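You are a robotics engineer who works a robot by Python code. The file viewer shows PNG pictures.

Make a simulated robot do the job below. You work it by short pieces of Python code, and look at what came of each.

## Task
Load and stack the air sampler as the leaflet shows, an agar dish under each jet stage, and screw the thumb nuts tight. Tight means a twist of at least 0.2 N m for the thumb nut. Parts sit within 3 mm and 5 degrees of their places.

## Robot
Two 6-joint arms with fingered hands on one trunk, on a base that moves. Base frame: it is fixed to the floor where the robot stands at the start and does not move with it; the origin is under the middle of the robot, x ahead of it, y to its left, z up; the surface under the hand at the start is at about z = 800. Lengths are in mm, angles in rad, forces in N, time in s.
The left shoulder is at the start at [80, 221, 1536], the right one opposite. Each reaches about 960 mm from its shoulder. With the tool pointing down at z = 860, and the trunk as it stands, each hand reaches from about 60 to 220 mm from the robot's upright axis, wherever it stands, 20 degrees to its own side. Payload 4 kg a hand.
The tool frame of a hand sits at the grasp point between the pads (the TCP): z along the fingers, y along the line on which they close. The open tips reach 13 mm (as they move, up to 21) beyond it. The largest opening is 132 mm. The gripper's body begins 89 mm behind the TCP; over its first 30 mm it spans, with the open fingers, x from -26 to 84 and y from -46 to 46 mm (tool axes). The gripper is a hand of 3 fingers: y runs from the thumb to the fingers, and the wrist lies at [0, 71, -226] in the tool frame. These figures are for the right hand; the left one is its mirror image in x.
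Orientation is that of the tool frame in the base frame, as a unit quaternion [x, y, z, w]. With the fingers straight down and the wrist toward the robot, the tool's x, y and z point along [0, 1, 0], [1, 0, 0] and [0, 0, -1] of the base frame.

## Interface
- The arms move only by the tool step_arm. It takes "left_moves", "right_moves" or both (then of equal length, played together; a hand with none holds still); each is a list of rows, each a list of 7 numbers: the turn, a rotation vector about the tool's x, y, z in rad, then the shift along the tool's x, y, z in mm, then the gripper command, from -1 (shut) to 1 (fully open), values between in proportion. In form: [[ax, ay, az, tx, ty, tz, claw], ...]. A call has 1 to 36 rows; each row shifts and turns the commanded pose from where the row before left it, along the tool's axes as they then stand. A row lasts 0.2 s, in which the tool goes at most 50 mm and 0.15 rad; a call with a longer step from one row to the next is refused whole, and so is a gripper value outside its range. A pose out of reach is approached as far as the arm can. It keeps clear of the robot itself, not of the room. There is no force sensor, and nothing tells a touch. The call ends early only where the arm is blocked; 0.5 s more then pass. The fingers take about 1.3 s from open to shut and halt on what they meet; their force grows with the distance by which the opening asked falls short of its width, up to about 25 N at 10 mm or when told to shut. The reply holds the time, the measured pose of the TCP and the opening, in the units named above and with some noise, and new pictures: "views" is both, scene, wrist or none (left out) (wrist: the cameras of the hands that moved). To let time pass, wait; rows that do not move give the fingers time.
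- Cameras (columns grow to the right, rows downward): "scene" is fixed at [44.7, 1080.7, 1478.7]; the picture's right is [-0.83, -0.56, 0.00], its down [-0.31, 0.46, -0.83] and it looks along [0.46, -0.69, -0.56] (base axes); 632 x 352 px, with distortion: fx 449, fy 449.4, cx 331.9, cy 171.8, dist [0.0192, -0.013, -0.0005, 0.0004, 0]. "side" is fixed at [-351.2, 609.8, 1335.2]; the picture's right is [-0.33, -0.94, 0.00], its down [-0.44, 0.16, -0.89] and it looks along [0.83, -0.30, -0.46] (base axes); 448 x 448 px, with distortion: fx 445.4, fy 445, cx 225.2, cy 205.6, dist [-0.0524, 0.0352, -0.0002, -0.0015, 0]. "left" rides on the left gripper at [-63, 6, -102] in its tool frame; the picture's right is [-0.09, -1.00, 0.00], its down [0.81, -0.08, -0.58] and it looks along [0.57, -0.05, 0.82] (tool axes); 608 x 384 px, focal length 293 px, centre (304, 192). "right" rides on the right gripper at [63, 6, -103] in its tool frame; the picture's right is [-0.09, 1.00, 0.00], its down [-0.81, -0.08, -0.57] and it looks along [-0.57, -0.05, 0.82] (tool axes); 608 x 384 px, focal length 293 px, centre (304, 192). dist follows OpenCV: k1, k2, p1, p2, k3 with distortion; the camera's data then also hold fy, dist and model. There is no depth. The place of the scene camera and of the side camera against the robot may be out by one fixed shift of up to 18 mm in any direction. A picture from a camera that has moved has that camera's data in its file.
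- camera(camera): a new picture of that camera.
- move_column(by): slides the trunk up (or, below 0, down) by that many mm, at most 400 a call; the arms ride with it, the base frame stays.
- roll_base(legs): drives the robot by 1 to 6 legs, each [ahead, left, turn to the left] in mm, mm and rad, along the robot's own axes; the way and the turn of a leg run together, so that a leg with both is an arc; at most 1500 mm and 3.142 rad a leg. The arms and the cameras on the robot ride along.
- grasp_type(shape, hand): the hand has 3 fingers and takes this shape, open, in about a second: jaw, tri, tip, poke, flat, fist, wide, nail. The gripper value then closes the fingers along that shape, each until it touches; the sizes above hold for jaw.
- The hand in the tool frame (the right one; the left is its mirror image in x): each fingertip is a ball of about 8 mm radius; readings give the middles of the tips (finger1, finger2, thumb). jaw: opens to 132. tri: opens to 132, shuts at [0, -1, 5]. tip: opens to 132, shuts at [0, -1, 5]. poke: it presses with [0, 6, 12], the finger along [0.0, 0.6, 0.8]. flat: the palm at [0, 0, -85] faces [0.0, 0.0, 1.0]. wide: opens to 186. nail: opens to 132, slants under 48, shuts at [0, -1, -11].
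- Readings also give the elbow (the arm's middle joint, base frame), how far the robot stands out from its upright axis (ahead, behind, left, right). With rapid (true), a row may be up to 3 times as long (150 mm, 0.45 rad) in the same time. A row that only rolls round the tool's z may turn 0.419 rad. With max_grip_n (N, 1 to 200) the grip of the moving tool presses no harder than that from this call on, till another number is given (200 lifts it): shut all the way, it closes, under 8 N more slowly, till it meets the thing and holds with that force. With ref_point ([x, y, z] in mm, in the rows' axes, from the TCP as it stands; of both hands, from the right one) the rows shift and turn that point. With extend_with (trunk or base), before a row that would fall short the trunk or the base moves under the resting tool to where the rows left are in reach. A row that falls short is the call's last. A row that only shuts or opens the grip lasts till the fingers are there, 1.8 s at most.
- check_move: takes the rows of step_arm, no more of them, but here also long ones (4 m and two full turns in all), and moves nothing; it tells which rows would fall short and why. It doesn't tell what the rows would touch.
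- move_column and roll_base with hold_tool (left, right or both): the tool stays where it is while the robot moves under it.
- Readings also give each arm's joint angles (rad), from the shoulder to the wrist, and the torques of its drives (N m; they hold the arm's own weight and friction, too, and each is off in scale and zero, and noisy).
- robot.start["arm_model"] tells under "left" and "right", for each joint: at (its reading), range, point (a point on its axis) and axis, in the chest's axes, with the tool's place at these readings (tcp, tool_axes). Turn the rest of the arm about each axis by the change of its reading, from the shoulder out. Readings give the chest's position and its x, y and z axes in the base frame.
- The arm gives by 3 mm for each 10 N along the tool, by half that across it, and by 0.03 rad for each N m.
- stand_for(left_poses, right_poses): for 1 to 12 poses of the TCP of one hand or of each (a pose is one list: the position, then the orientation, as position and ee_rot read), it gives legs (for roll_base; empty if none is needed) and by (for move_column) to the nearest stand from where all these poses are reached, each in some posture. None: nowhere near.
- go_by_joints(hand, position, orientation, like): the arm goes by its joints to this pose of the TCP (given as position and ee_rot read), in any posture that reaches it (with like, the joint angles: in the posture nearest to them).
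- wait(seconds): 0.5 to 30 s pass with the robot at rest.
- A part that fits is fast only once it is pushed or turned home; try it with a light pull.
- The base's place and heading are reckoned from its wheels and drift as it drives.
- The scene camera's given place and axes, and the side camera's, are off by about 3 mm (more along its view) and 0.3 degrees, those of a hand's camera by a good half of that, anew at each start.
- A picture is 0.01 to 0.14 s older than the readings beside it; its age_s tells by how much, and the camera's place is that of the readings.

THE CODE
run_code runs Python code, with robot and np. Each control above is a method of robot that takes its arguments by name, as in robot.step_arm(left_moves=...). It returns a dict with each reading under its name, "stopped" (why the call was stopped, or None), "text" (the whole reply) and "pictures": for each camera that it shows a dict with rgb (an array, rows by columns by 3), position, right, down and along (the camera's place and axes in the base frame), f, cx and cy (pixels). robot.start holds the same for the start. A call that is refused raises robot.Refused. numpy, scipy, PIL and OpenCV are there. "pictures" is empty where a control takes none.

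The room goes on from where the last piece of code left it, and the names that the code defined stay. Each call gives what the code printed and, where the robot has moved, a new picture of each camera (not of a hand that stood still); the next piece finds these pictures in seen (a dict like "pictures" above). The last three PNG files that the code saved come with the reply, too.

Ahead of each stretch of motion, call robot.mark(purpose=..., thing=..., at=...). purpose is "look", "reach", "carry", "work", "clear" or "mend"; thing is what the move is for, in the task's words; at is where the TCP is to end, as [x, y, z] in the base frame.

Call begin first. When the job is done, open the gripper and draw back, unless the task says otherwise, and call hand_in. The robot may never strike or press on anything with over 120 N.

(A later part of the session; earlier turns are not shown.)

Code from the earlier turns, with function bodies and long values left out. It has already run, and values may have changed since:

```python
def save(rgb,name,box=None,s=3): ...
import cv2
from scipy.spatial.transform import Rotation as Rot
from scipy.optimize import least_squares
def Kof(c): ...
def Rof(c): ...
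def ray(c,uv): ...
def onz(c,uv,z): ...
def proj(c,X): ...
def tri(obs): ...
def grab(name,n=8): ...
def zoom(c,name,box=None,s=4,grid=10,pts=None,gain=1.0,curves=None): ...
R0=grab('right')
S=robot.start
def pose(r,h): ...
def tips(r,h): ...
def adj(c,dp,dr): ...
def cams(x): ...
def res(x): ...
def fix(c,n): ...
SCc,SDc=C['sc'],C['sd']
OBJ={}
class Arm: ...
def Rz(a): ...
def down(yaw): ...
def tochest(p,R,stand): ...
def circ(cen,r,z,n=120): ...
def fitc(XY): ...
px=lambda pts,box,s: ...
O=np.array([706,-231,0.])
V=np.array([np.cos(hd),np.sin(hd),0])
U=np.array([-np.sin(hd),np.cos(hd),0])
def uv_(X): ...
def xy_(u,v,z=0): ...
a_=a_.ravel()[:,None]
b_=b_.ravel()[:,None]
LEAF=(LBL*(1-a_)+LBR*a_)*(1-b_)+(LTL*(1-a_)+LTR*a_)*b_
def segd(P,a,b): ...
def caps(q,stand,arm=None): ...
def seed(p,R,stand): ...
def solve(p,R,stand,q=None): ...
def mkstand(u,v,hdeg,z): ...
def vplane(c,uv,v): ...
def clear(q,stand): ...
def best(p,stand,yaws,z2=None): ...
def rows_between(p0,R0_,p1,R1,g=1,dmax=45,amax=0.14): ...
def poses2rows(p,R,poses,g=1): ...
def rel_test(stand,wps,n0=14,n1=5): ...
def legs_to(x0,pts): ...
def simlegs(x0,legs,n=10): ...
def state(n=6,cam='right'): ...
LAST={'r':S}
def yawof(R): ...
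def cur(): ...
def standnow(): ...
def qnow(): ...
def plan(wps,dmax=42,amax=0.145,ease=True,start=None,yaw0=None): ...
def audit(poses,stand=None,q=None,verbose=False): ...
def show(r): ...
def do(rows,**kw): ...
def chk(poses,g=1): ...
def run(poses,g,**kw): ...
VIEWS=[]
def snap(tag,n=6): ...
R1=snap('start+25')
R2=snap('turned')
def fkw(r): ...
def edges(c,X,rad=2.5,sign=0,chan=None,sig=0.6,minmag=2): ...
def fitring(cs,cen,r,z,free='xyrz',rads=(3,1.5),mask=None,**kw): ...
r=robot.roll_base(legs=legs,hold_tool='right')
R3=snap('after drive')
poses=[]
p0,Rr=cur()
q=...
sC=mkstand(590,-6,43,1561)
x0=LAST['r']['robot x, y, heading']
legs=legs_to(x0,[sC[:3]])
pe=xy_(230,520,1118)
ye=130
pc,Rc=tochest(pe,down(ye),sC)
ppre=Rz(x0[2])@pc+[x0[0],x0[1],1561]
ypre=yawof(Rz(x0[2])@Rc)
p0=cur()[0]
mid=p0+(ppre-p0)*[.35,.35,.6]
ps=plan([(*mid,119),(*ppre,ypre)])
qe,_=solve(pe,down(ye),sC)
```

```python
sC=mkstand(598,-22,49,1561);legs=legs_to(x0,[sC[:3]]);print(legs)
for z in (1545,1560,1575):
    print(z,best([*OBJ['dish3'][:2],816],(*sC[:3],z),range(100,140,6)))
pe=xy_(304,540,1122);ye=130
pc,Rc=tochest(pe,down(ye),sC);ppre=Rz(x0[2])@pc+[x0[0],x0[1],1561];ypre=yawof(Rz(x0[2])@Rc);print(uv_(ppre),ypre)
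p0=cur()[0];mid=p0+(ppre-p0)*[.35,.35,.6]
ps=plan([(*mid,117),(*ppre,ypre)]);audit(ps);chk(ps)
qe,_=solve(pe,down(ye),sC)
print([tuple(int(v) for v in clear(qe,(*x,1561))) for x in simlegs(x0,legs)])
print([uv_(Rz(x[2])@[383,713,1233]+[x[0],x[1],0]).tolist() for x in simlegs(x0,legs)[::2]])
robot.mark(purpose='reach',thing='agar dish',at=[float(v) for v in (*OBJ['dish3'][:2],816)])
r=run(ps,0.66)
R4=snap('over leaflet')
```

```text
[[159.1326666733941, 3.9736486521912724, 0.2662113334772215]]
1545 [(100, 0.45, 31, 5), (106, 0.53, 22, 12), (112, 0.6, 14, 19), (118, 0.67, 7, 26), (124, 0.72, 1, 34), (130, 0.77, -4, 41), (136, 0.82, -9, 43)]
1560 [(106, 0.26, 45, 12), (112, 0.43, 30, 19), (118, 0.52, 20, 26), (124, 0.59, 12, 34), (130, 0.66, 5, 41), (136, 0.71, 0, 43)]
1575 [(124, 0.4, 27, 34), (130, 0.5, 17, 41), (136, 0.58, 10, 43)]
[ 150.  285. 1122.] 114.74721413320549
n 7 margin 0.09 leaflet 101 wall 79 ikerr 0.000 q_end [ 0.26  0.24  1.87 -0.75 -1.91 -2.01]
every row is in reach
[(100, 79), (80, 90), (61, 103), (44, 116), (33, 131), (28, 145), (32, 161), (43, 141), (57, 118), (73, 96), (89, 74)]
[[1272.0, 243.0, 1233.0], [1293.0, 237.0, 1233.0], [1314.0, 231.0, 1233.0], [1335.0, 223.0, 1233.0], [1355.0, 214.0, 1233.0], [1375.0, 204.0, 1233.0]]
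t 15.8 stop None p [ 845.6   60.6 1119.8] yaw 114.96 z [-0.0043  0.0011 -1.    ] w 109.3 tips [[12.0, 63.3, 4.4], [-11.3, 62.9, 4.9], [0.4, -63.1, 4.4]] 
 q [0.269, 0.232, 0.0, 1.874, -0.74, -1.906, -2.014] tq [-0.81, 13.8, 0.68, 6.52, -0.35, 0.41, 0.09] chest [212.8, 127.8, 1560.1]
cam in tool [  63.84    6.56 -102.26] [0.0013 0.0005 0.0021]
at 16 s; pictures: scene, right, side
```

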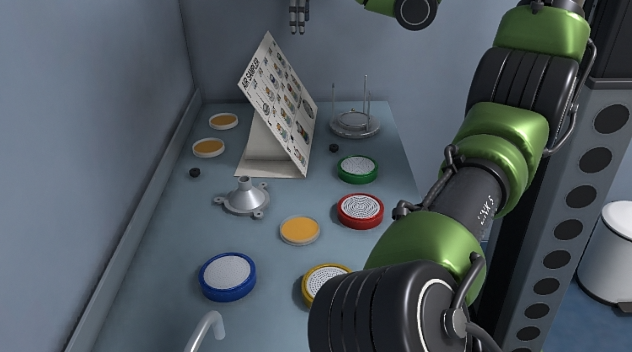

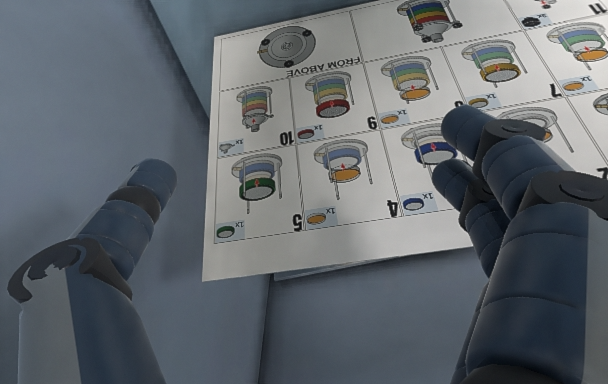

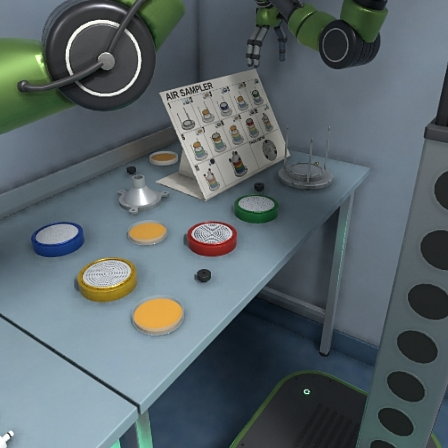

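```python
a,e=tri([(SDc,(256.3,68.6)),(SCc,(268,30.5))]);b,e2=tri([(SDc,(159,92)),(SCc,(237.5,84.5))]);print(uv_(a),e,uv_(b),e2)
assert max(a[2],b[2])<1075
r=robot.roll_base(legs=legs);LAST['r']=r;print(r['text'])
R5=snap('over dish3');SD5=fix(grab('side'),'side');SC5=fix(grab('scene'),'scene')
zoom(R5,'a.png',None,2.3,50,gain=1.3,pts=proj(R5,np.array([OBJ['dish3'],OBJ['dish4'],OBJ['nutC']])))
```

```text
[  34.  397. 1064.] [array([-0.1,  0.4]), array([ 0.1, -0.5])] [ 459.  440. 1065.] [array([-0.2,  0.7]), array([ 0.1, -0.9])]
time: 17.9
left_position: [1.6, 946.7, 1026.0]
left_ee_rot: [0.354, 0.935, -0.002, 0.0]
left_width: 131.6
left_shape: jaw
left_fingertips: [[-12.3, 73.5, 5.4], [11.9, 74.5, 5.8], [0.7, -74.2, 3.6]]
left_joint angles: [1.021, 0.578, 0.0, 1.065, -0.637, -1.972, -1.178]
left_joint torques: [0.26, 16.07, 0.39, 9.31, -0.33, -0.38, -0.12]
left_elbow: [149.0, 667.1, 1265.4]
right_position: [959.6, 336.9, 1118.9]
right_ee_rot: [-0.342, 0.94, -0.001, -0.003]
right_width: 109.3
right_shape: jaw
right_fingertips: [[12.0, 63.3, 4.4], [-11.3, 62.9, 4.9], [0.4, -63.1, 4.4]]
right_joint angles: [0.267, 0.232, 0.0, 1.873, -0.74, -1.906, -2.014]
right_joint torques: [1.03, 13.95, 1.02, 6.56, -0.37, 0.22, 0.03]
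right_elbow: [649.2, 216.7, 1206.9]
trunk travel left (down, up): [-813.0, 27.0]
robot x, y, heading: [330.3, 234.7, 0.847]
stands out: [564.0, 290.0, 769.0, 482.0]
chest position: [331.3, 240.6, 1561.1]
chest axes: [[0.6617, 0.7497, -0.0038], [-0.7497, 0.6617, -0.0014], [0.0015, 0.0038, 1.0]]
cam in tool [  64.57    5.34 -101.89] [ 0.001   0.0021 -0.0003]
at 18 s; pictures: scene, right, left, side, a.png
```

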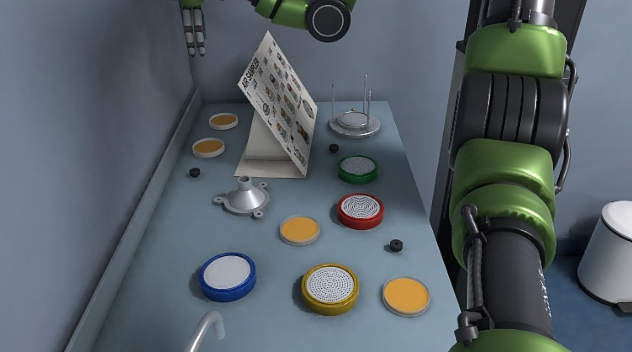

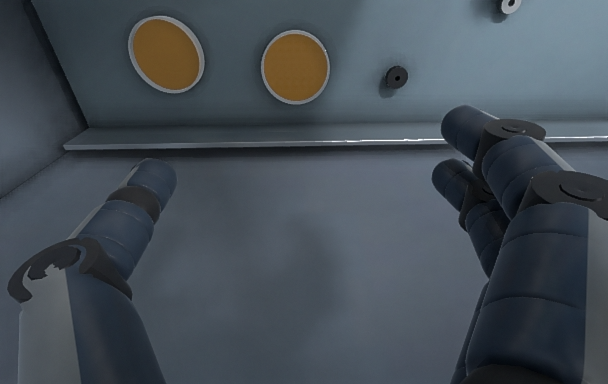

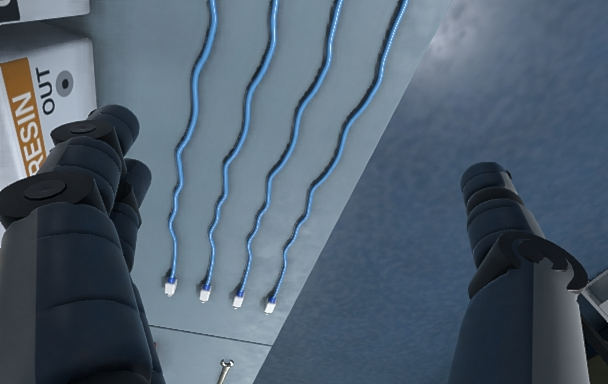

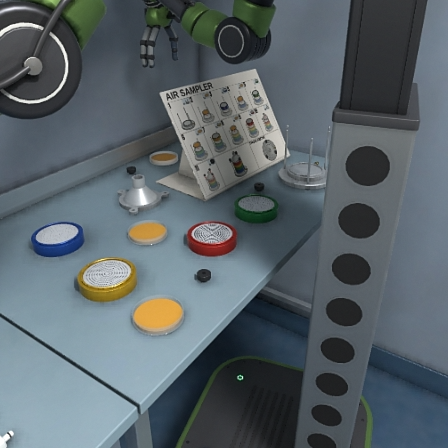

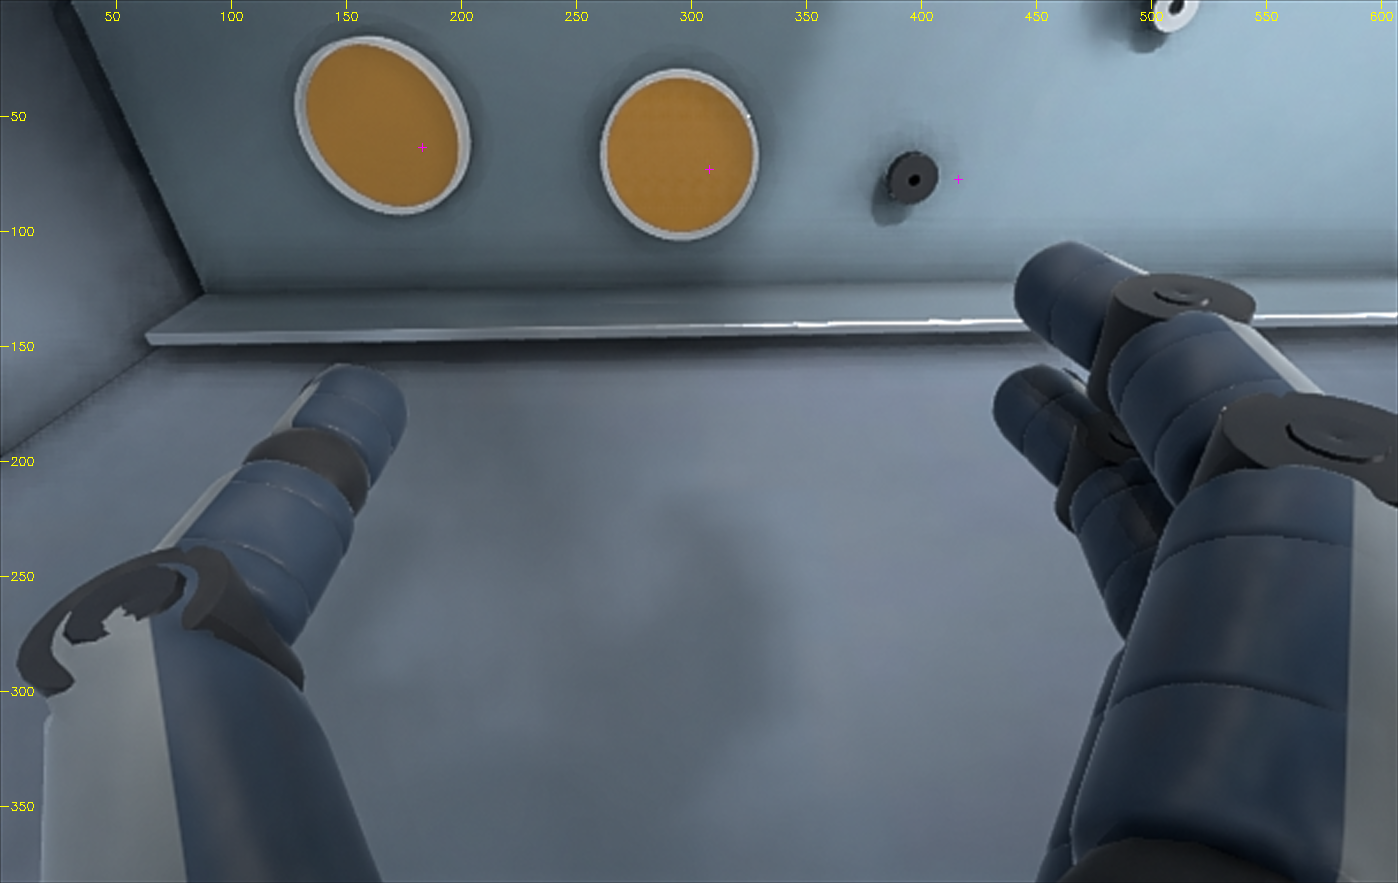

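```python
ORANGE=(-1,0,1.0)
for k,uv in (('dish3',(295,67)),('dish4',(166,54))):
    c0=onz(R5,uv,812)
    print(k,'outer',fitring([R5],c0,45,815,'xyr',sign=-1,rads=(4,2,1.2))[:2],'agar',fitring([R5],c0,42,810,'xyr',sign=1,chan=ORANGE,rads=(4,2,1.2))[:2])
W0={k:v.copy() for k,v in OBJ.items()}
# agar discs in the fixed cameras (world frame)
for k,cs in (('dish3',[SCc,SDc]),('dish4',[SC5]),('dish2',[SC5,SD5]),('dish1',[SC5,SD5])):
    x,e,E=fitring(cs,OBJ[k],42,811,'xyr' if len(cs)==1 else 'xyrz',sign=1,chan=ORANGE,rads=(3,1.5));print(k,x,e)
print(onz(R5,(397,78),818),W0['nutC'],onz(R5,(511,2.5),813),W0['lug1'],onz(R5,(88.5,127),800),xy_(0,650,800))
```

```text
dish3 outer (array([985.84, 338.9 ,  45.26, 815.  ]), 0.24) agar (array([985.73, 338.94,  41.7 , 810.  ]), 0.09)
dish4 outer (array([1065.81,  194.8 ,   47.52,  815.  ]), 0.33) agar (array([1067.7 ,  193.09,   41.21,  810.  ]), 0.33)
dish3 [978.42 358.88  37.69 811.41] 1.47
dish4 [1064.12  215.46   36.22  811.  ] 0.94
dish2 [538.19 495.96  41.26 810.71] 0.34
dish1 [257.37 531.24  41.82 809.39] 0.23
[917.53476328 455.16875295 818.        ] [902.6715697  474.78269624 819.82861104] [780.97724492 506.21151908 813.        ] [766.22686336 523.82732725 813.56776936] [1235.39474153  127.45900163  800.        ] [1225.11308153  160.17976505  800.        ]
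at 18 s; pictures: none, as the robot has not moved
```

```python
O0,U0,V0,LEAF0=O.copy(),U.copy(),V.copy(),None
LBL,LBR,LTL,LTR=xy_(468,299,801),xy_(54,251,801),xy_(459,440,1065),xy_(34,397,1065)
LEAF0=(LBL*(1-a_)+LBR*a_)*(1-b_)+(LTL*(1-a_)+LTR*a_)*b_
DR={'th':0,'t':np.zeros(3)}
def w2o(X): return np.array(X,float)@Rz(DR['th']).T+DR['t']
def setdrift(Xw,Xo,th):
    global O,U,V,LEAF
    DR['th']=th;t=np.array([*Xo[:2],0])-Rz(th)@np.array([*Xw[:2],0]);DR['t']=t
    O=w2o(O0);U=Rz(th)@U0;V=Rz(th)@V0;LEAF=w2o(LEAF0)
setdrift((979,358),(985.8,339),-0.015)
print(uv_(cur()[0]),uv_([*standnow()[:2],0]),uv_(onz(R5,(88.5,127),800)),uv_(onz(R5,(400,121.5),800)))
D3=np.array([985.8,339.0])
ps=plan([(*(D3-6*V[:2]),1020,122),(*D3,885,115)]);audit(ps,verbose=True)
full=plan([(*(D3-6*V[:2]),1020,122),(*D3,885,115),(*D3,816,115)]);audit(full);chk(full)
```

```text
[ 320.  550. 1119.] [613. -14.   0.] [-12. 649. 800.] [460. 653. 800.]
[ 316.  554. 1100.] 128 [ 0.27  0.23  1.81 -0.74 -1.87 -1.95] 0.0 95 59
[ 310.  562. 1062.] 125 [ 0.28  0.23  1.7  -0.72 -1.81 -1.84] 0.0 97 47
[ 306.  566. 1023.] 122 [ 0.29  0.23  1.58 -0.71 -1.75 -1.73] 0.0 72 39
[305. 568. 983.] 120 [ 0.29  0.24  1.45 -0.71 -1.69 -1.62] 0.0 57 34
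[305. 570. 944.] 118 [ 0.29  0.26  1.31 -0.7  -1.62 -1.51] 0.0 58 30
[305. 572. 905.] 116 [ 0.29  0.29  1.15 -0.7  -1.54 -1.41] 0.0 46 26
[306. 572. 885.] 115 [ 0.29  0.31  1.06 -0.7  -1.49 -1.35] 0.0 37 24
n 7 margin 0.14 leaflet 37 wall 25 ikerr 0.000 q_end [ 0.29  0.31  1.06 -0.7  -1.49 -1.35]
n 9 margin 0.14 leaflet 16 wall 25 ikerr 0.000 q_end [ 0.29  0.45  0.61 -0.74 -1.26 -1.15]
every row is in reach
at 18 s; pictures: scene, side
```

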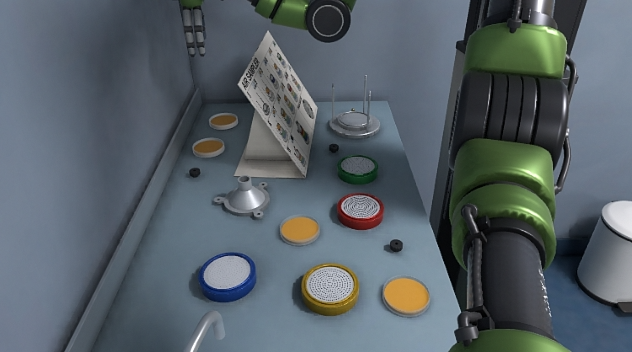

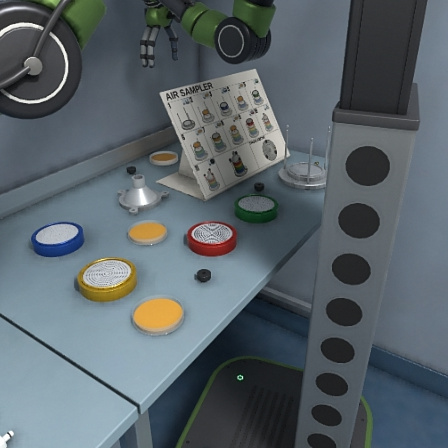

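```python
robot.mark(purpose='reach',thing='agar dish',at=[985.8,339.0,816.0])
ps=plan([(*(D3-6*V[:2]),1020,122),(*D3,875,114)])
r=run(ps,0.66)
R6=snap('hover dish3');SD6=fix(grab('side'),'side');SC6=fix(grab('scene'),'scene')
x,e,E=fitring([R5,R6],D3,41.7,810,'xyrz',sign=1,chan=ORANGE,rads=(8,3,1.5));print('agar',x,e)
for z in (806,810,814): print(fitring([R6],x,41.7,z,'xyr',sign=1,chan=ORANGE,rads=(8,3,1.5))[:2])
zoom(R6,'a.png',(150,0,470,250),4,20,gain=1.3,pts=E[1][::3])
zoom(SC6,'b.png',(150,0,350,200),6,20,gain=1.5)
zoom(SD6,'c.png',(100,0,300,200),6,20,gain=1.3)
```

```text
t 19.8 stop None p [985.6 337.7 875.7] yaw 113.90 z [-0.0024  0.0015 -1.    ] w 109.3 tips [[12.0, 63.3, 4.4], [-11.3, 62.9, 4.9], [0.4, -63.1, 4.4]] 
 q [0.295, 0.323, 0.0, 1.016, -0.691, -1.477, -1.318] tq [-0.23, 16.6, 1.43, 6.11, -0.34, -0.17, 0.06] chest [330.6, 238.0, 1559.9]
cam in tool [  64.96    6.54 -101.08] [0.0014 0.0005 0.0018]
agar [987.01 339.61  42.38 803.36] 0.14
(array([984.7 , 342.76,  42.72, 806.  ]), 0.07)
(array([983.28, 342.16,  41.72, 810.  ]), 0.08)
(array([981.85, 341.57,  40.72, 814.  ]), 0.07)
at 20 s; pictures: scene, right, side, a.png, b.png, c.png
```

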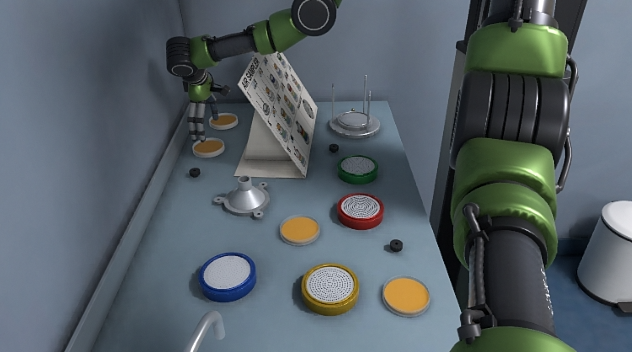

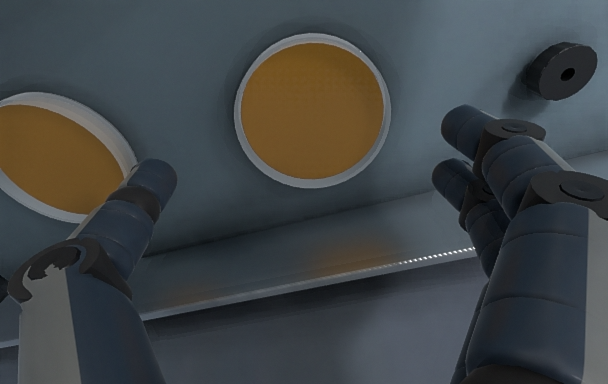

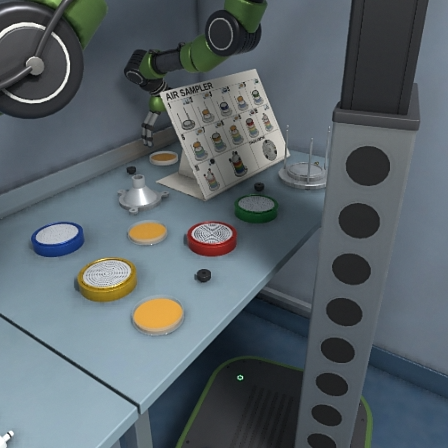

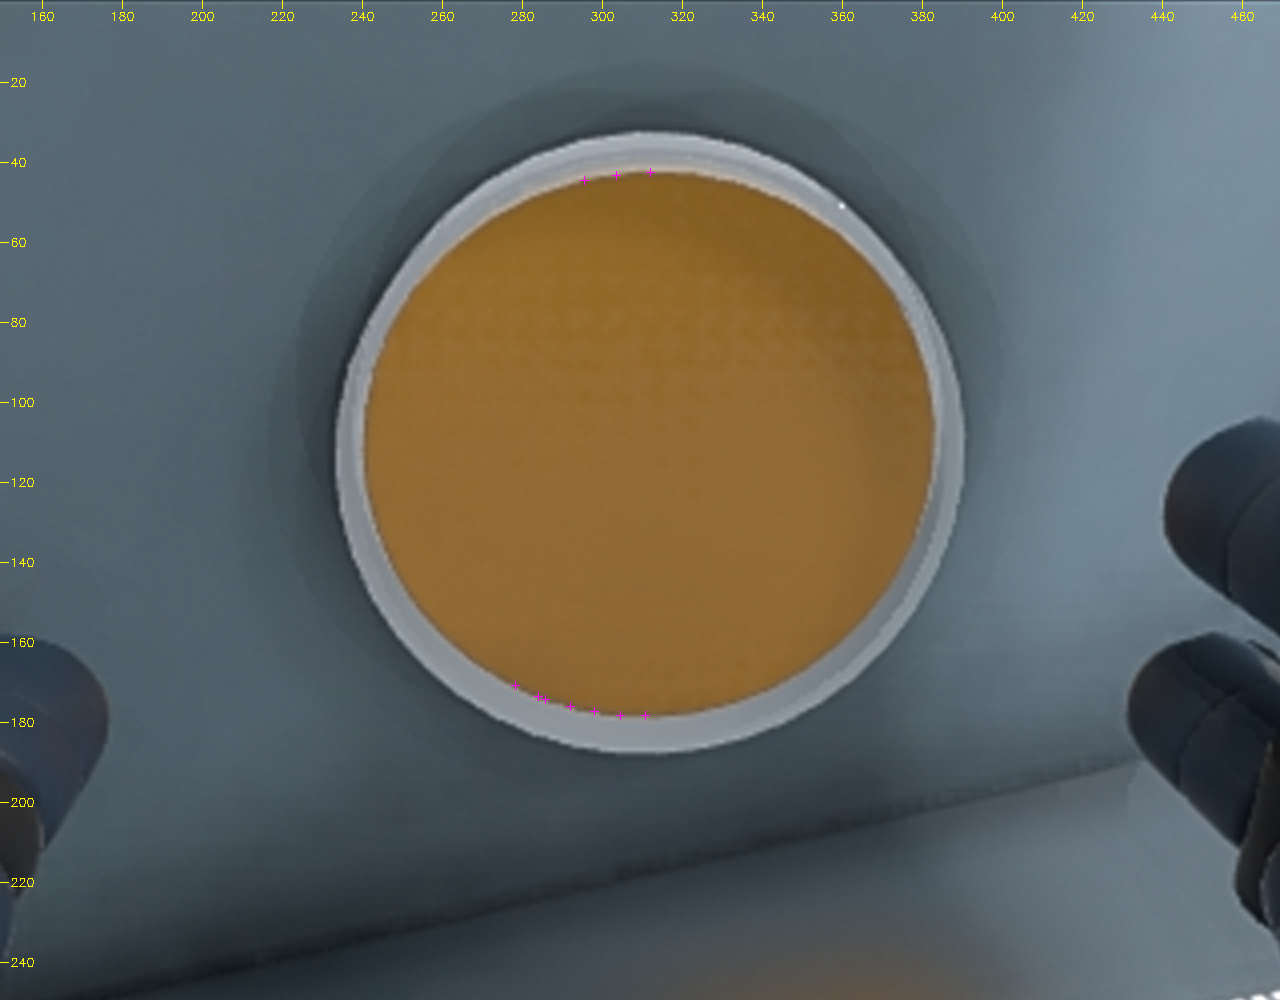

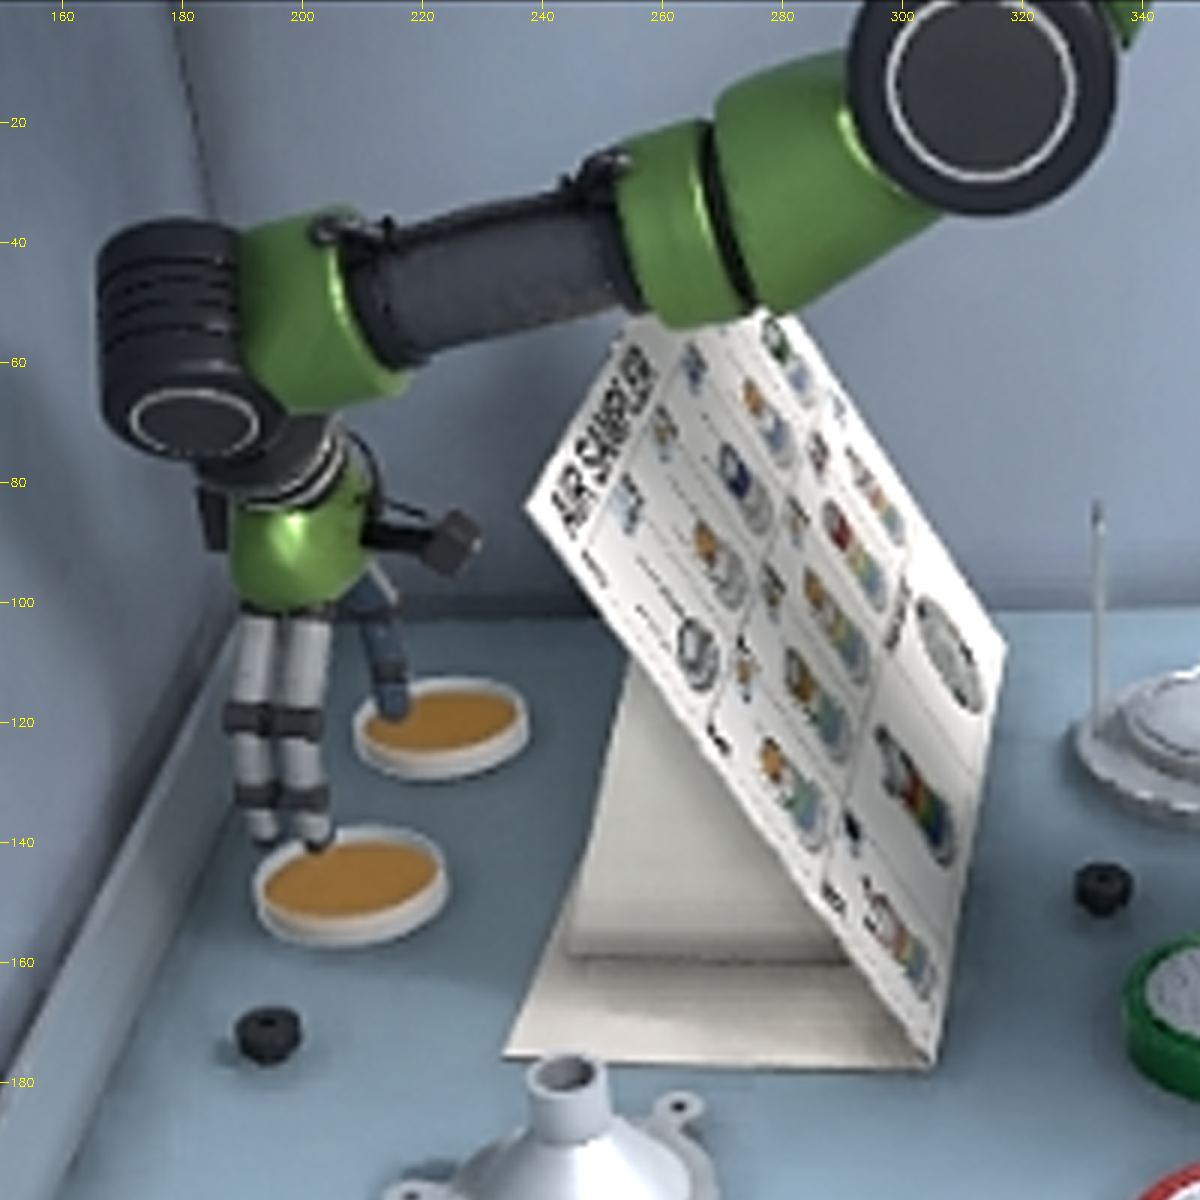

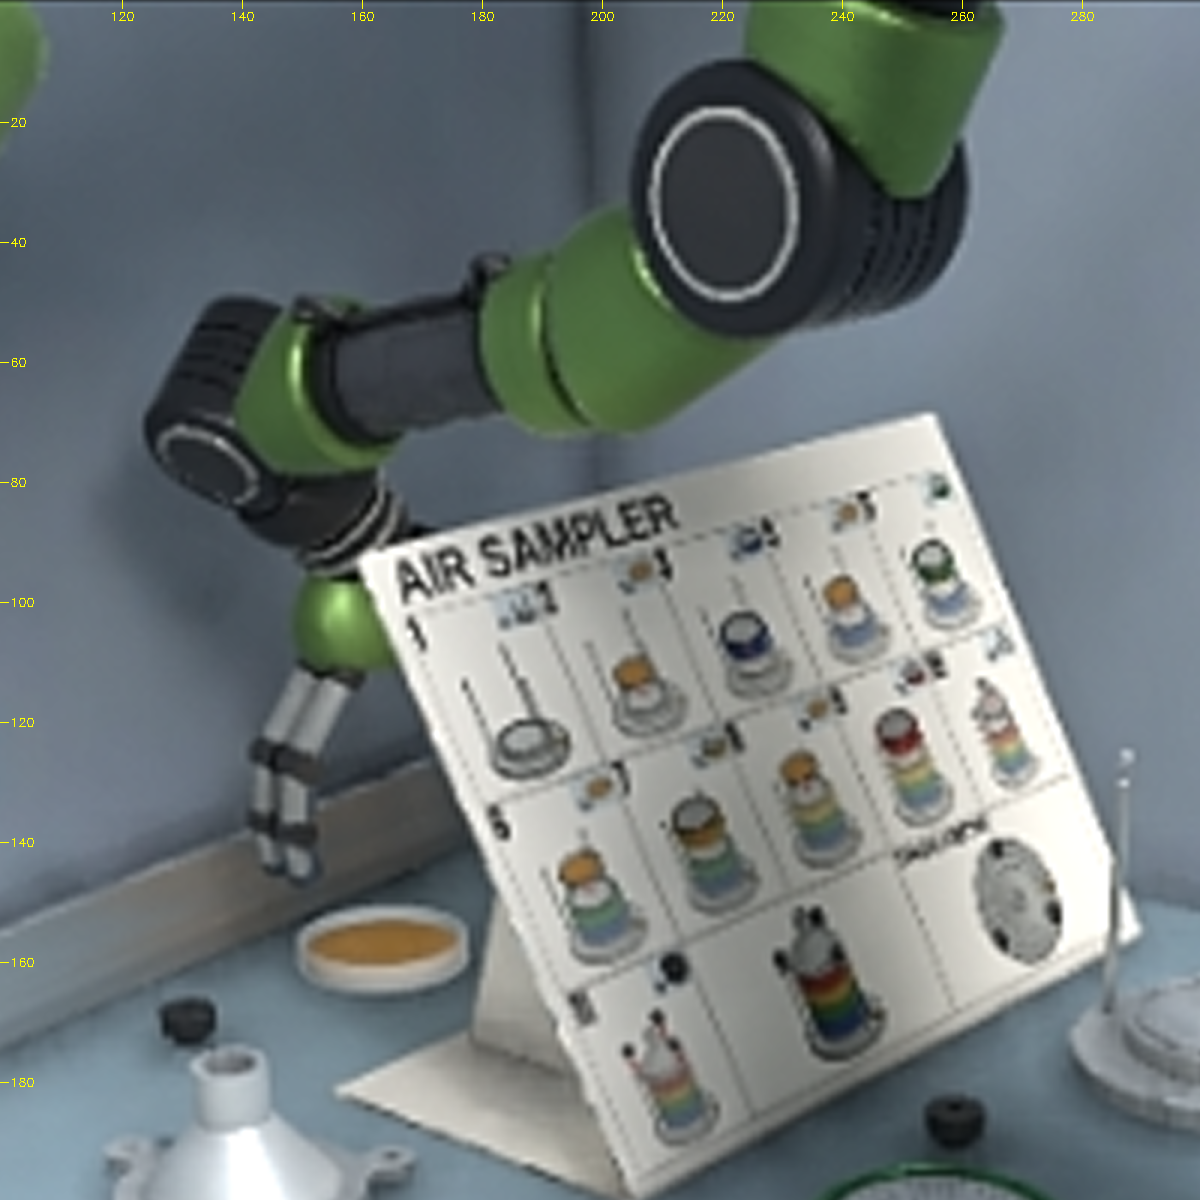

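```python
Ts=[(c['R'].T@(c['position']-c['tcp']),Rof(c)@c['R']) for c in VIEWS]
CP=np.array([63,6,-103.]);CR=Rot.from_matrix([t[1] for t in Ts]).mean().as_matrix();print(np.mean([t[0] for t in Ts],0),CR.round(4))
def toolcam(c,cp=None,cr=None):
    d=dict(c);cr=CR if cr is None else cr;d['position']=CP if cp is None else cp;d['right'],d['down'],d['along']=cr;return d
def sphere_sil(c,X,r,n=90):
    d=X-c['position'];L=np.linalg.norm(d);d/=L;a=np.cross(d,[0,0,1.]);a/=np.linalg.norm(a);b=np.cross(d,a);t=np.linspace(0,2*np.pi,n,endpoint=False)
    k=np.sqrt(1-(r/L)**2);return c['position']+d*L*k*k+r*k*(np.cos(t)[:,None]*a+np.sin(t)[:,None]*b)
T6=toolcam(R6);cur_=[proj(T6,sphere_sil(T6,X,8)) for X in R6['tips']]
zoom(T6,'a.png',(410,85,530,225),8,10,gain=1.8,curves=cur_)
T4=toolcam(R5);zoom(T4,'b.png',(100,135,200,235),9,10,gain=1.6,curves=cur_)
T4=toolcam(R4);zoom(T4,'c.png',(410,85,530,225),8,10,gain=1.3,curves=cur_)
```

```text
[  63.91280231    5.36959566 -101.53828139] [[-9.210e-02  9.957e-01  7.000e-04]
 [-8.144e-01 -7.490e-02 -5.754e-01]
 [-5.729e-01 -5.360e-02  8.179e-01]]
at 20 s; pictures: a.png, b.png, c.png
```

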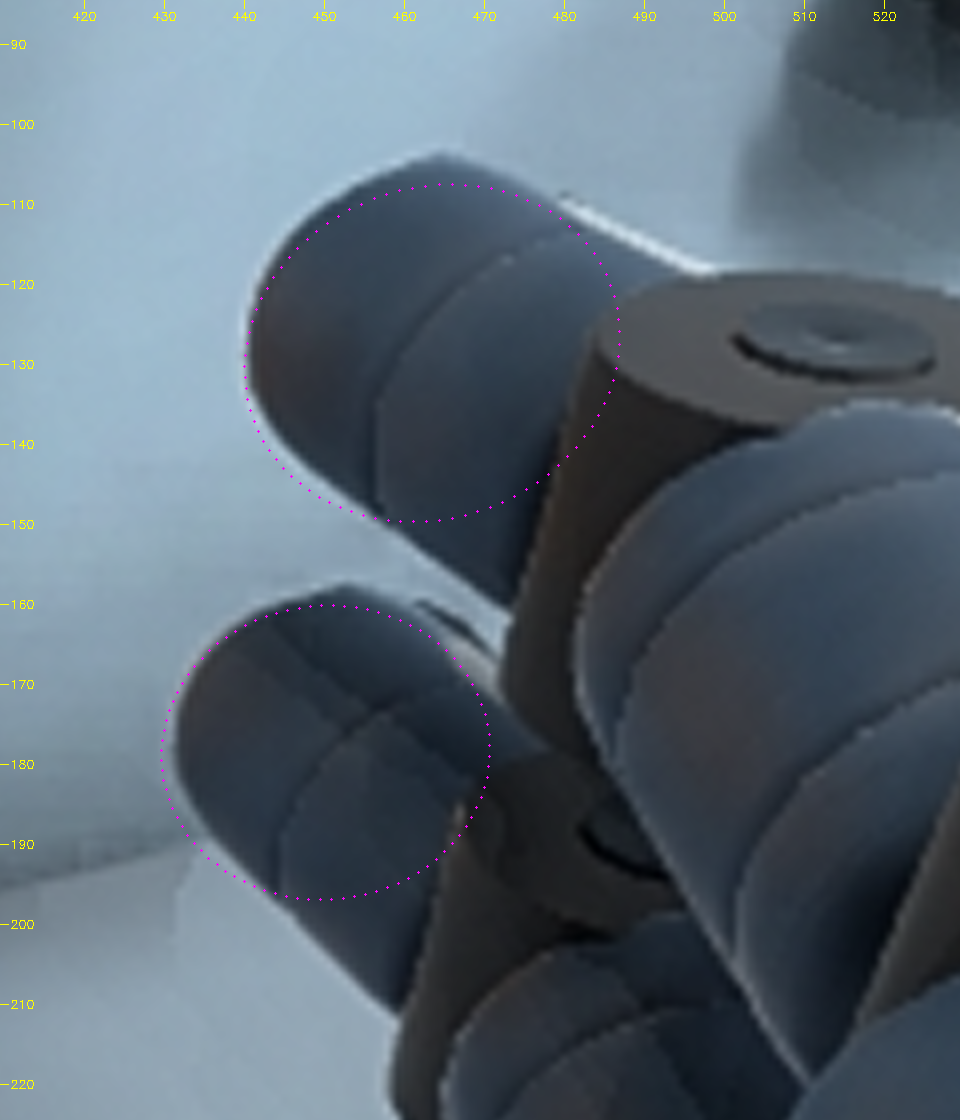

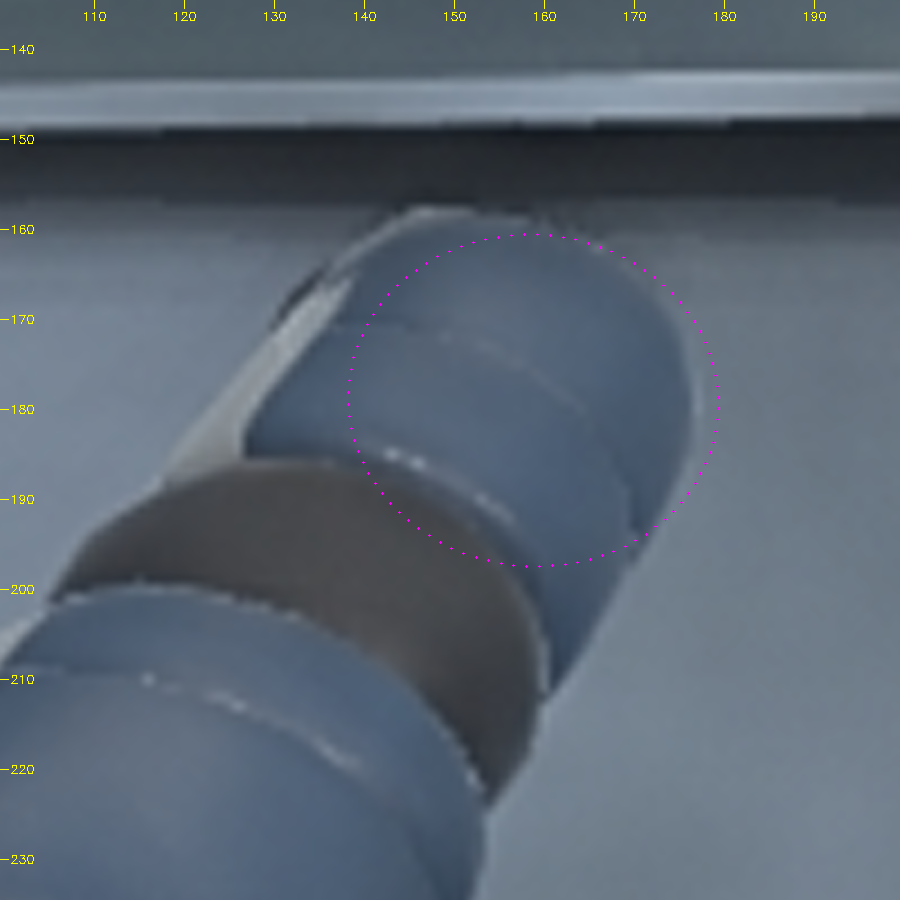

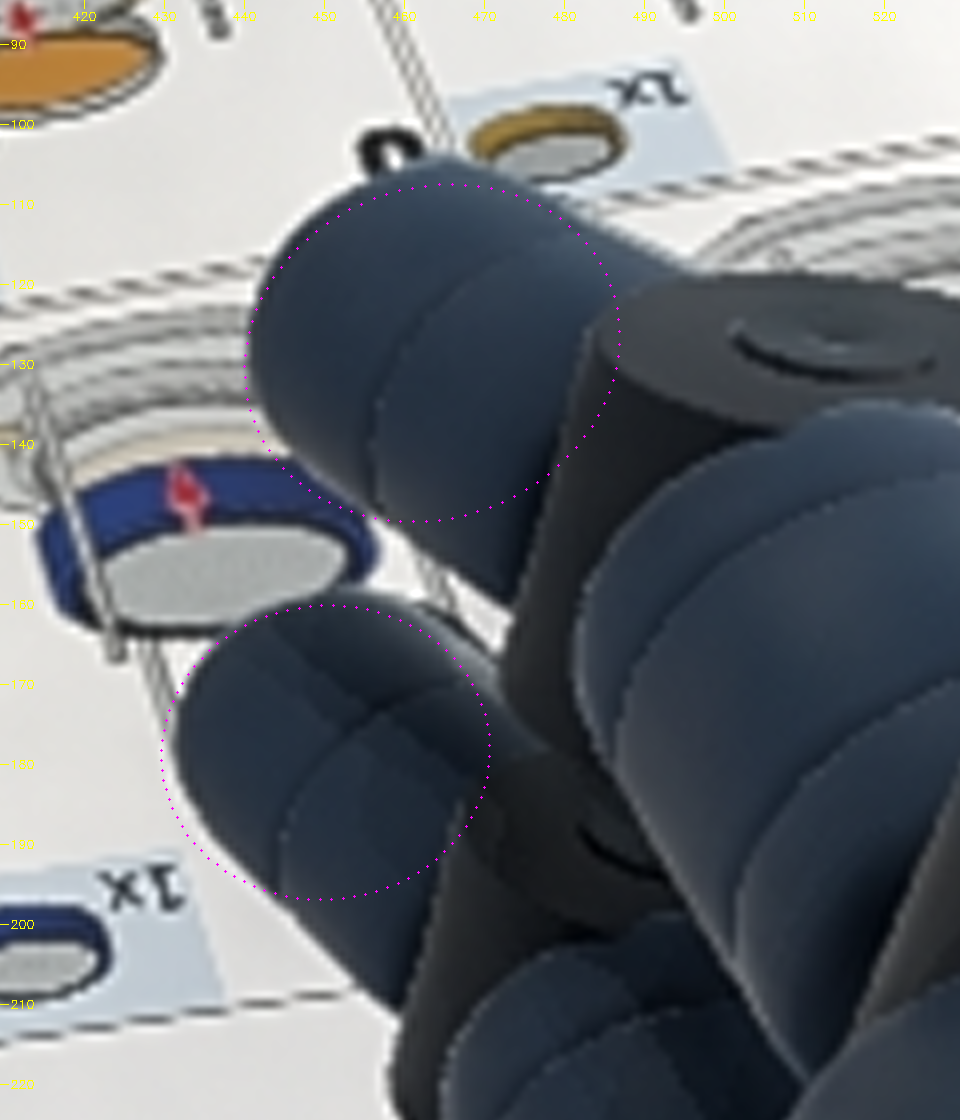

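```python
R0['tcp'],R0['R']=pose(S,'right')
GP=np.mean([t[0] for t in Ts],0);GR=CR.copy()
def tcp_est(c):
    Rc=Rof(c).T@GR;Rc=Rot.from_matrix(Rc).as_matrix();pc=c['position']-Rc@GP
    return (pc+c['tcp'])/2,Rot.from_matrix([Rc,c['R']]).mean().as_matrix()
def mount(c,p,R,cp,cr):
    d=dict(c);d['position']=p+R@cp;d['right'],d['down'],d['along']=cr@R.T;d['tp'],d['tR']=p,R;return d
vs=[R0,R1,R2,R5,R6];PE=[tcp_est(c) for c in vs]
tipobs=proj(T6,R6['tips'])+np.array([(1.0,-1.7),(1.5,-1.3),(-2.0,-0.8)])
pts=[[(2,(378.0,71.8)),(1,(365.9,94.0)),(0,(374.6,109.4))],[(2,(176.3,119.3)),(1,(458.7,217))],[(2,(222,107.7)),(1,(445.5,132)),(0,(454.7,143))],
     [(2,(218,198.8)),(1,(568.7,93.5)),(0,(587.3,101.3))],[(3,(397.2,78)),(4,(567.5,74))]]
ringE=[[(i,fitring([vs[i]],(696.5,2.5),54.6,830,'xyr',sign=-1,rads=(4,2,1.2))[2][0][::3]) for i in (0,1,2)],
       [(3,fitring([R5],D3,41.7,810,'xyr',sign=1,chan=ORANGE,rads=(4,2,1.2))[2][0][::3]),(4,fitring([R6],(983.3,342.2),41.7,810,'xyr',sign=1,chan=ORANGE)[2][0][::3])]]
def unpack(x):
    cp=CP+x[:3];cr=Rot.from_rotvec(x[3:6]*1e-3).as_matrix()@CR
    cs=[mount(c,p+x[6+6*i:9+6*i],Rot.from_rotvec(x[9+6*i:12+6*i]*1e-3).as_matrix()@R,cp,cr) for i,(c,(p,R)) in enumerate(zip(vs,PE))]
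    return cp,cr,cs,x[36:].reshape(-1,4)
def resb(x):
    cp,cr,cs,rg=unpack(x);r=list(x[:3]/1.5)+list(x[3:6]/3)
    for i in range(5): r+=list(x[6+6*i:9+6*i]/0.7)+list(x[9+6*i:12+6*i]/1.3)
    r+=list((proj(toolcam(R6,cp,cr),R6['tips'])-tipobs).ravel()/1.2)
    for k,pr in enumerate(pts):
        X,_=tri([(cs[i],uv) for i,uv in pr])
        for i,uv in pr: r+=list((proj(cs[i],X)-uv)/0.4)
        if k==3: r.append((X[2]-801)/1.5)
    for g,es in zip(rg,ringE):
        for i,e in es: r+=list(np.tanh((np.hypot(*(onz(cs[i],e,g[3])[:,:2]-g[:2]).T)-g[2])/1.0)/0.6)
    return np.array(r)
x0=np.r_[np.zeros(36),695,4,54,835,984,341,41.7,810]
sb=least_squares(resb,x0);cp,cr,cs,rg=unpack(sb.x);print(sb.cost,cp,sb.x[3:6].round(2),rg.round(2));print(sb.x[6:36].reshape(5,6).round(2))
for pr in pts: print(tri([(cs[i],uv) for i,uv in pr]))
MP,MR=cp,cr
def cal(c):
    p,R=tcp_est(c);return mount(c,p,R,MP,MR)
print([cs[i]['tp'].round(1) for i in range(5)])
```

```text
39.346984925507705 [  62.10297514    5.72601073 -102.08948711] [ 1.8  -1.81 -0.95] [[694.44   3.97  52.75 840.51]
 [986.34 342.79  41.68 810.85]]
[[ 0.05 -0.16 -0.03  0.02  0.04  0.04]
 [-0.5   0.19 -0.08  0.03  0.25 -0.26]
 [ 0.45 -0.03  0.05 -0.02 -0.13  0.2 ]
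 [-0.54  0.63 -0.02  0.73  0.54 -0.2 ]
 [ 0.54 -0.63  0.02 -0.12 -0.33  0.26]]
(array([635.95152554,  27.59439543, 948.85474805]), [array([ 0., -0.]), array([0.2, 0. ]), array([-0.2, -0. ])])
(array([707.24908459, -69.94889431, 947.1180121 ]), [array([ 0. , -0.1]), array([0.1, 0. ])])
(array([743.8116539 , -61.46996556, 822.26563389]), [array([-0.1,  0.7]), array([-0.5,  0.4]), array([-0.2, -0.4])])
(array([876.00921762, -38.97954956, 801.26179386]), [array([ 0.1, -0.3]), array([0.5, 0.1]), array([-0.1, -0.1])])
(array([918.020896  , 459.20055336, 818.72771474]), [array([-0.,  0.]), array([ 0.1, -0.1])])
[array([600.4,  17.9, 986.6]), array([ 600.3,   17.9, 1010.9]), array([ 6.7380e+02, -7.0000e-01,  1.0152e+03]), array([ 958.9,  337.2, 1119.1]), array([985.5, 337.4, 875.5])]
at 20 s; pictures: none, as the robot has not moved
```

```python
def cur():
    if VIEWS and VIEWS[-1].get('time')==LAST['r']['time']: return tcp_est(VIEWS[-1])
    return pose(LAST['r'],'right')
def snap(tag,n=6):
    c=grab('right',n);r=LAST['r'];p,R=pose(r,'right');c['tcp']=p;c['R']=R;c['tag']=tag;c['tips']=np.array(r['right_fingertips']);c['q']=np.array(r['right_joint angles']);c['chest']=np.array(r['chest position']);c['time']=r['time'];c['tq']=np.array(r['right_joint torques'])
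    VIEWS.append(c);d=cal(c);print('tcp est',d['tp'].round(1),'z',d['tR'][:,2].round(4),'yaw %.2f'%yawof(d['tR']));return d
R6['time']=LAST['r']['time'];C6=cal(R6)
x,e,E=fitring([C6],(985,343),41.68,810.85,'xyz',sign=1,chan=ORANGE,rads=(8,3,1.5));print(x,e,cur()[0])
zt=x[3]+6.0
p=cur()[0];ps=plan([(x[0],x[1],p[2]-25,114),(x[0],x[1],zt,114)],dmax=22);audit(ps);chk(ps)
robot.mark(purpose='reach',thing='agar dish',at=[float(x[0]),float(x[1]),float(zt)])
r=run(ps,0.66)
C7=snap('at dish3');SC7=fix(grab('scene'),'scene')
x,e,E=fitring([C7],x,41.68,x[3],'xyz',sign=1,chan=ORANGE,rads=(8,3,1.5));print(x,e,'in tool',C7['tR'].T@(x[[0,1,3]]-C7['tp']))
zoom(SC7,'b.png',(150,30,300,180),8,20,gain=1.5)
```

```text
[985.57 343.36  41.68 811.09] 0.08 [984.9061317  338.00657272 875.48589033]
n 4 margin 0.55 leaflet 20 wall 21 ikerr 0.000 q_end [ 0.28  0.47  0.58 -0.73 -1.27 -1.12]
every row is in reach
t 21.2 stop None p [986.5 344.  818.8] yaw 113.90 z [ 0.0052 -0.005  -1.    ] w 109.3 tips [[12.0, 63.3, 4.4], [-11.3, 62.9, 4.9], [0.0, -63.9, 3.8]] 
 q [0.281, 0.469, 0.0, 0.595, -0.733, -1.279, -1.122] tq [-0.55, 15.58, 1.05, 4.61, -0.16, 0.37, 0.17] chest [329.1, 238.8, 1561.0]
tcp est [986.9 344.2 818.5] z [ 0.0045 -0.0046 -1.    ] yaw 113.84
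[986.01 343.09  41.68 811.48] 0.0 in tool [ 1.23791953 -0.59056373  7.02549195]
at 21 s; pictures: scene, right, side, b.png
```

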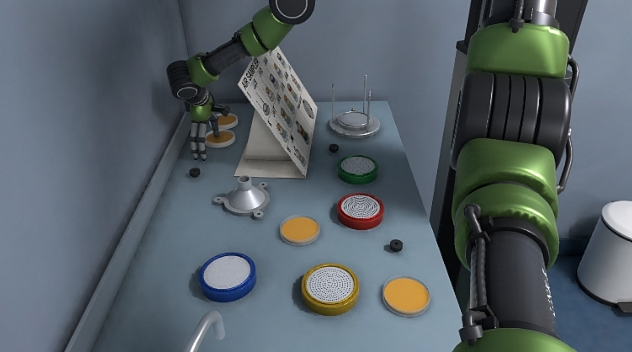

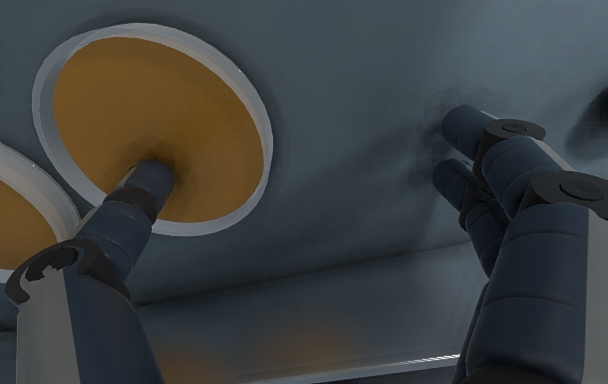

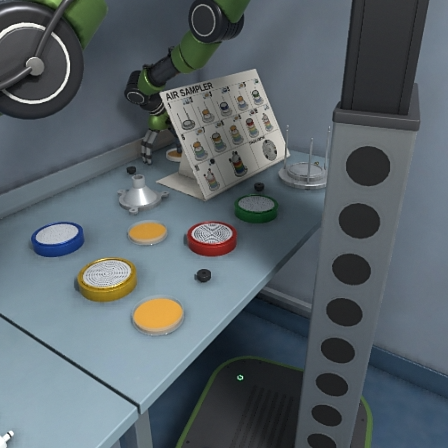

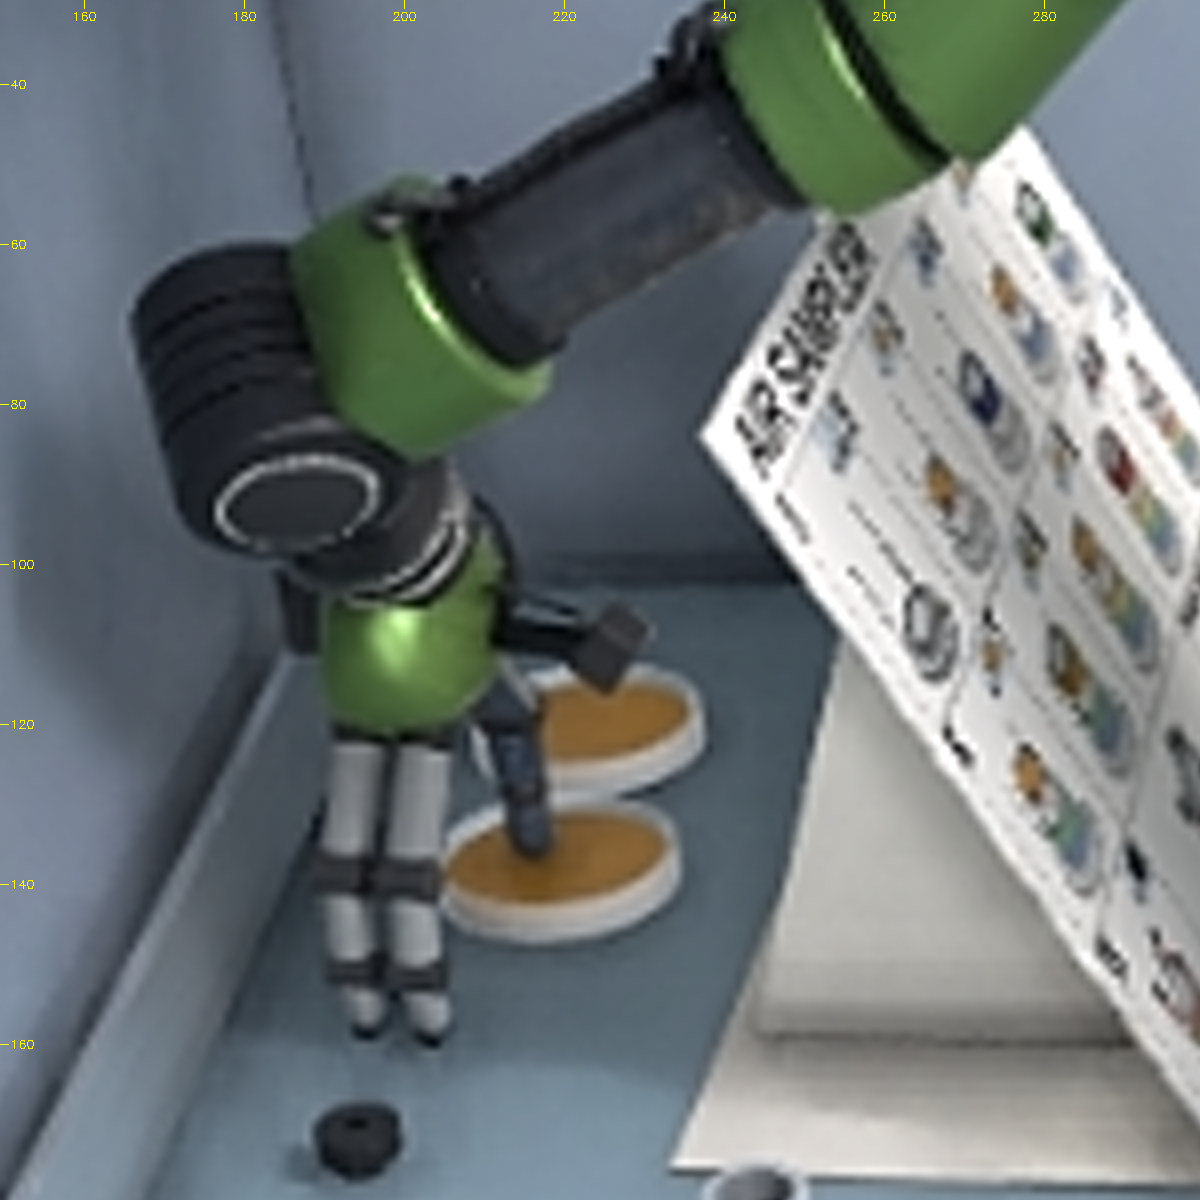

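```python
p,R=cur()
robot.mark(purpose='mend',thing='agar dish',at=[float(p[0]),float(p[1]),float(p[2]+32)])
r=do([[0,0,0,0,0,-12,0.66],[0,0,0,0,0,-20,0.66]])
C8=snap('off dish3');SC8=fix(grab('scene'),'scene');SD8=fix(grab('side'),'side')
def orange_blobs(c,z):
    im=c['rgb'];m=((im[...,0]-im[...,2])>35).astype(np.uint8)
    n,l,st,ce=cv2.connectedComponentsWithStats(m);out=[]
    for i in range(1,n):
        if st[i,4]>150:
            ys,xs=np.nonzero(l==i);P=onz(c,np.c_[xs,ys],z);hull=cv2.convexHull(P[:,:2].astype(np.float32));(cx,cy),rr=cv2.minEnclosingCircle(hull);out.append((round(cx,1),round(cy,1),round(rr,1),int(st[i,4])))
    return out
print(orange_blobs(C8,811),orange_blobs(C7,811))
zoom(C8,'a.png',(0,0,380,300),3.5,20,gain=1.6)
zoom(SC8,'b.png',(150,30,300,180),8,20,gain=1.5)
```

```text
t 22.2 stop None p [985.4 344.  849.7] yaw 114.01 z [ 0.0015  0.0024 -1.    ] w 109.3 tips [[12.0, 63.3, 4.4], [-11.3, 62.9, 4.9], [0.0, -63.9, 3.8]] 
 q [0.284, 0.377, 0.0, 0.853, -0.7, -1.398, -1.241] tq [-0.31, 16.64, 1.41, 6.4, -0.36, -0.27, -0.07] chest [330.3, 237.6, 1560.7]
tcp est [985.4 344.  849.6] z [ 8.0e-04  3.2e-03 -1.0e+00] yaw 113.98
[(998.2, 286.7, 41.7, 20467), (1068.9, 199.7, 39.0, 7117)] [(997.9, 286.9, 41.3, 26341), (1072.3, 210.7, 34.1, 3090)]
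at 22 s; pictures: scene, right, side, a.png, b.png
```

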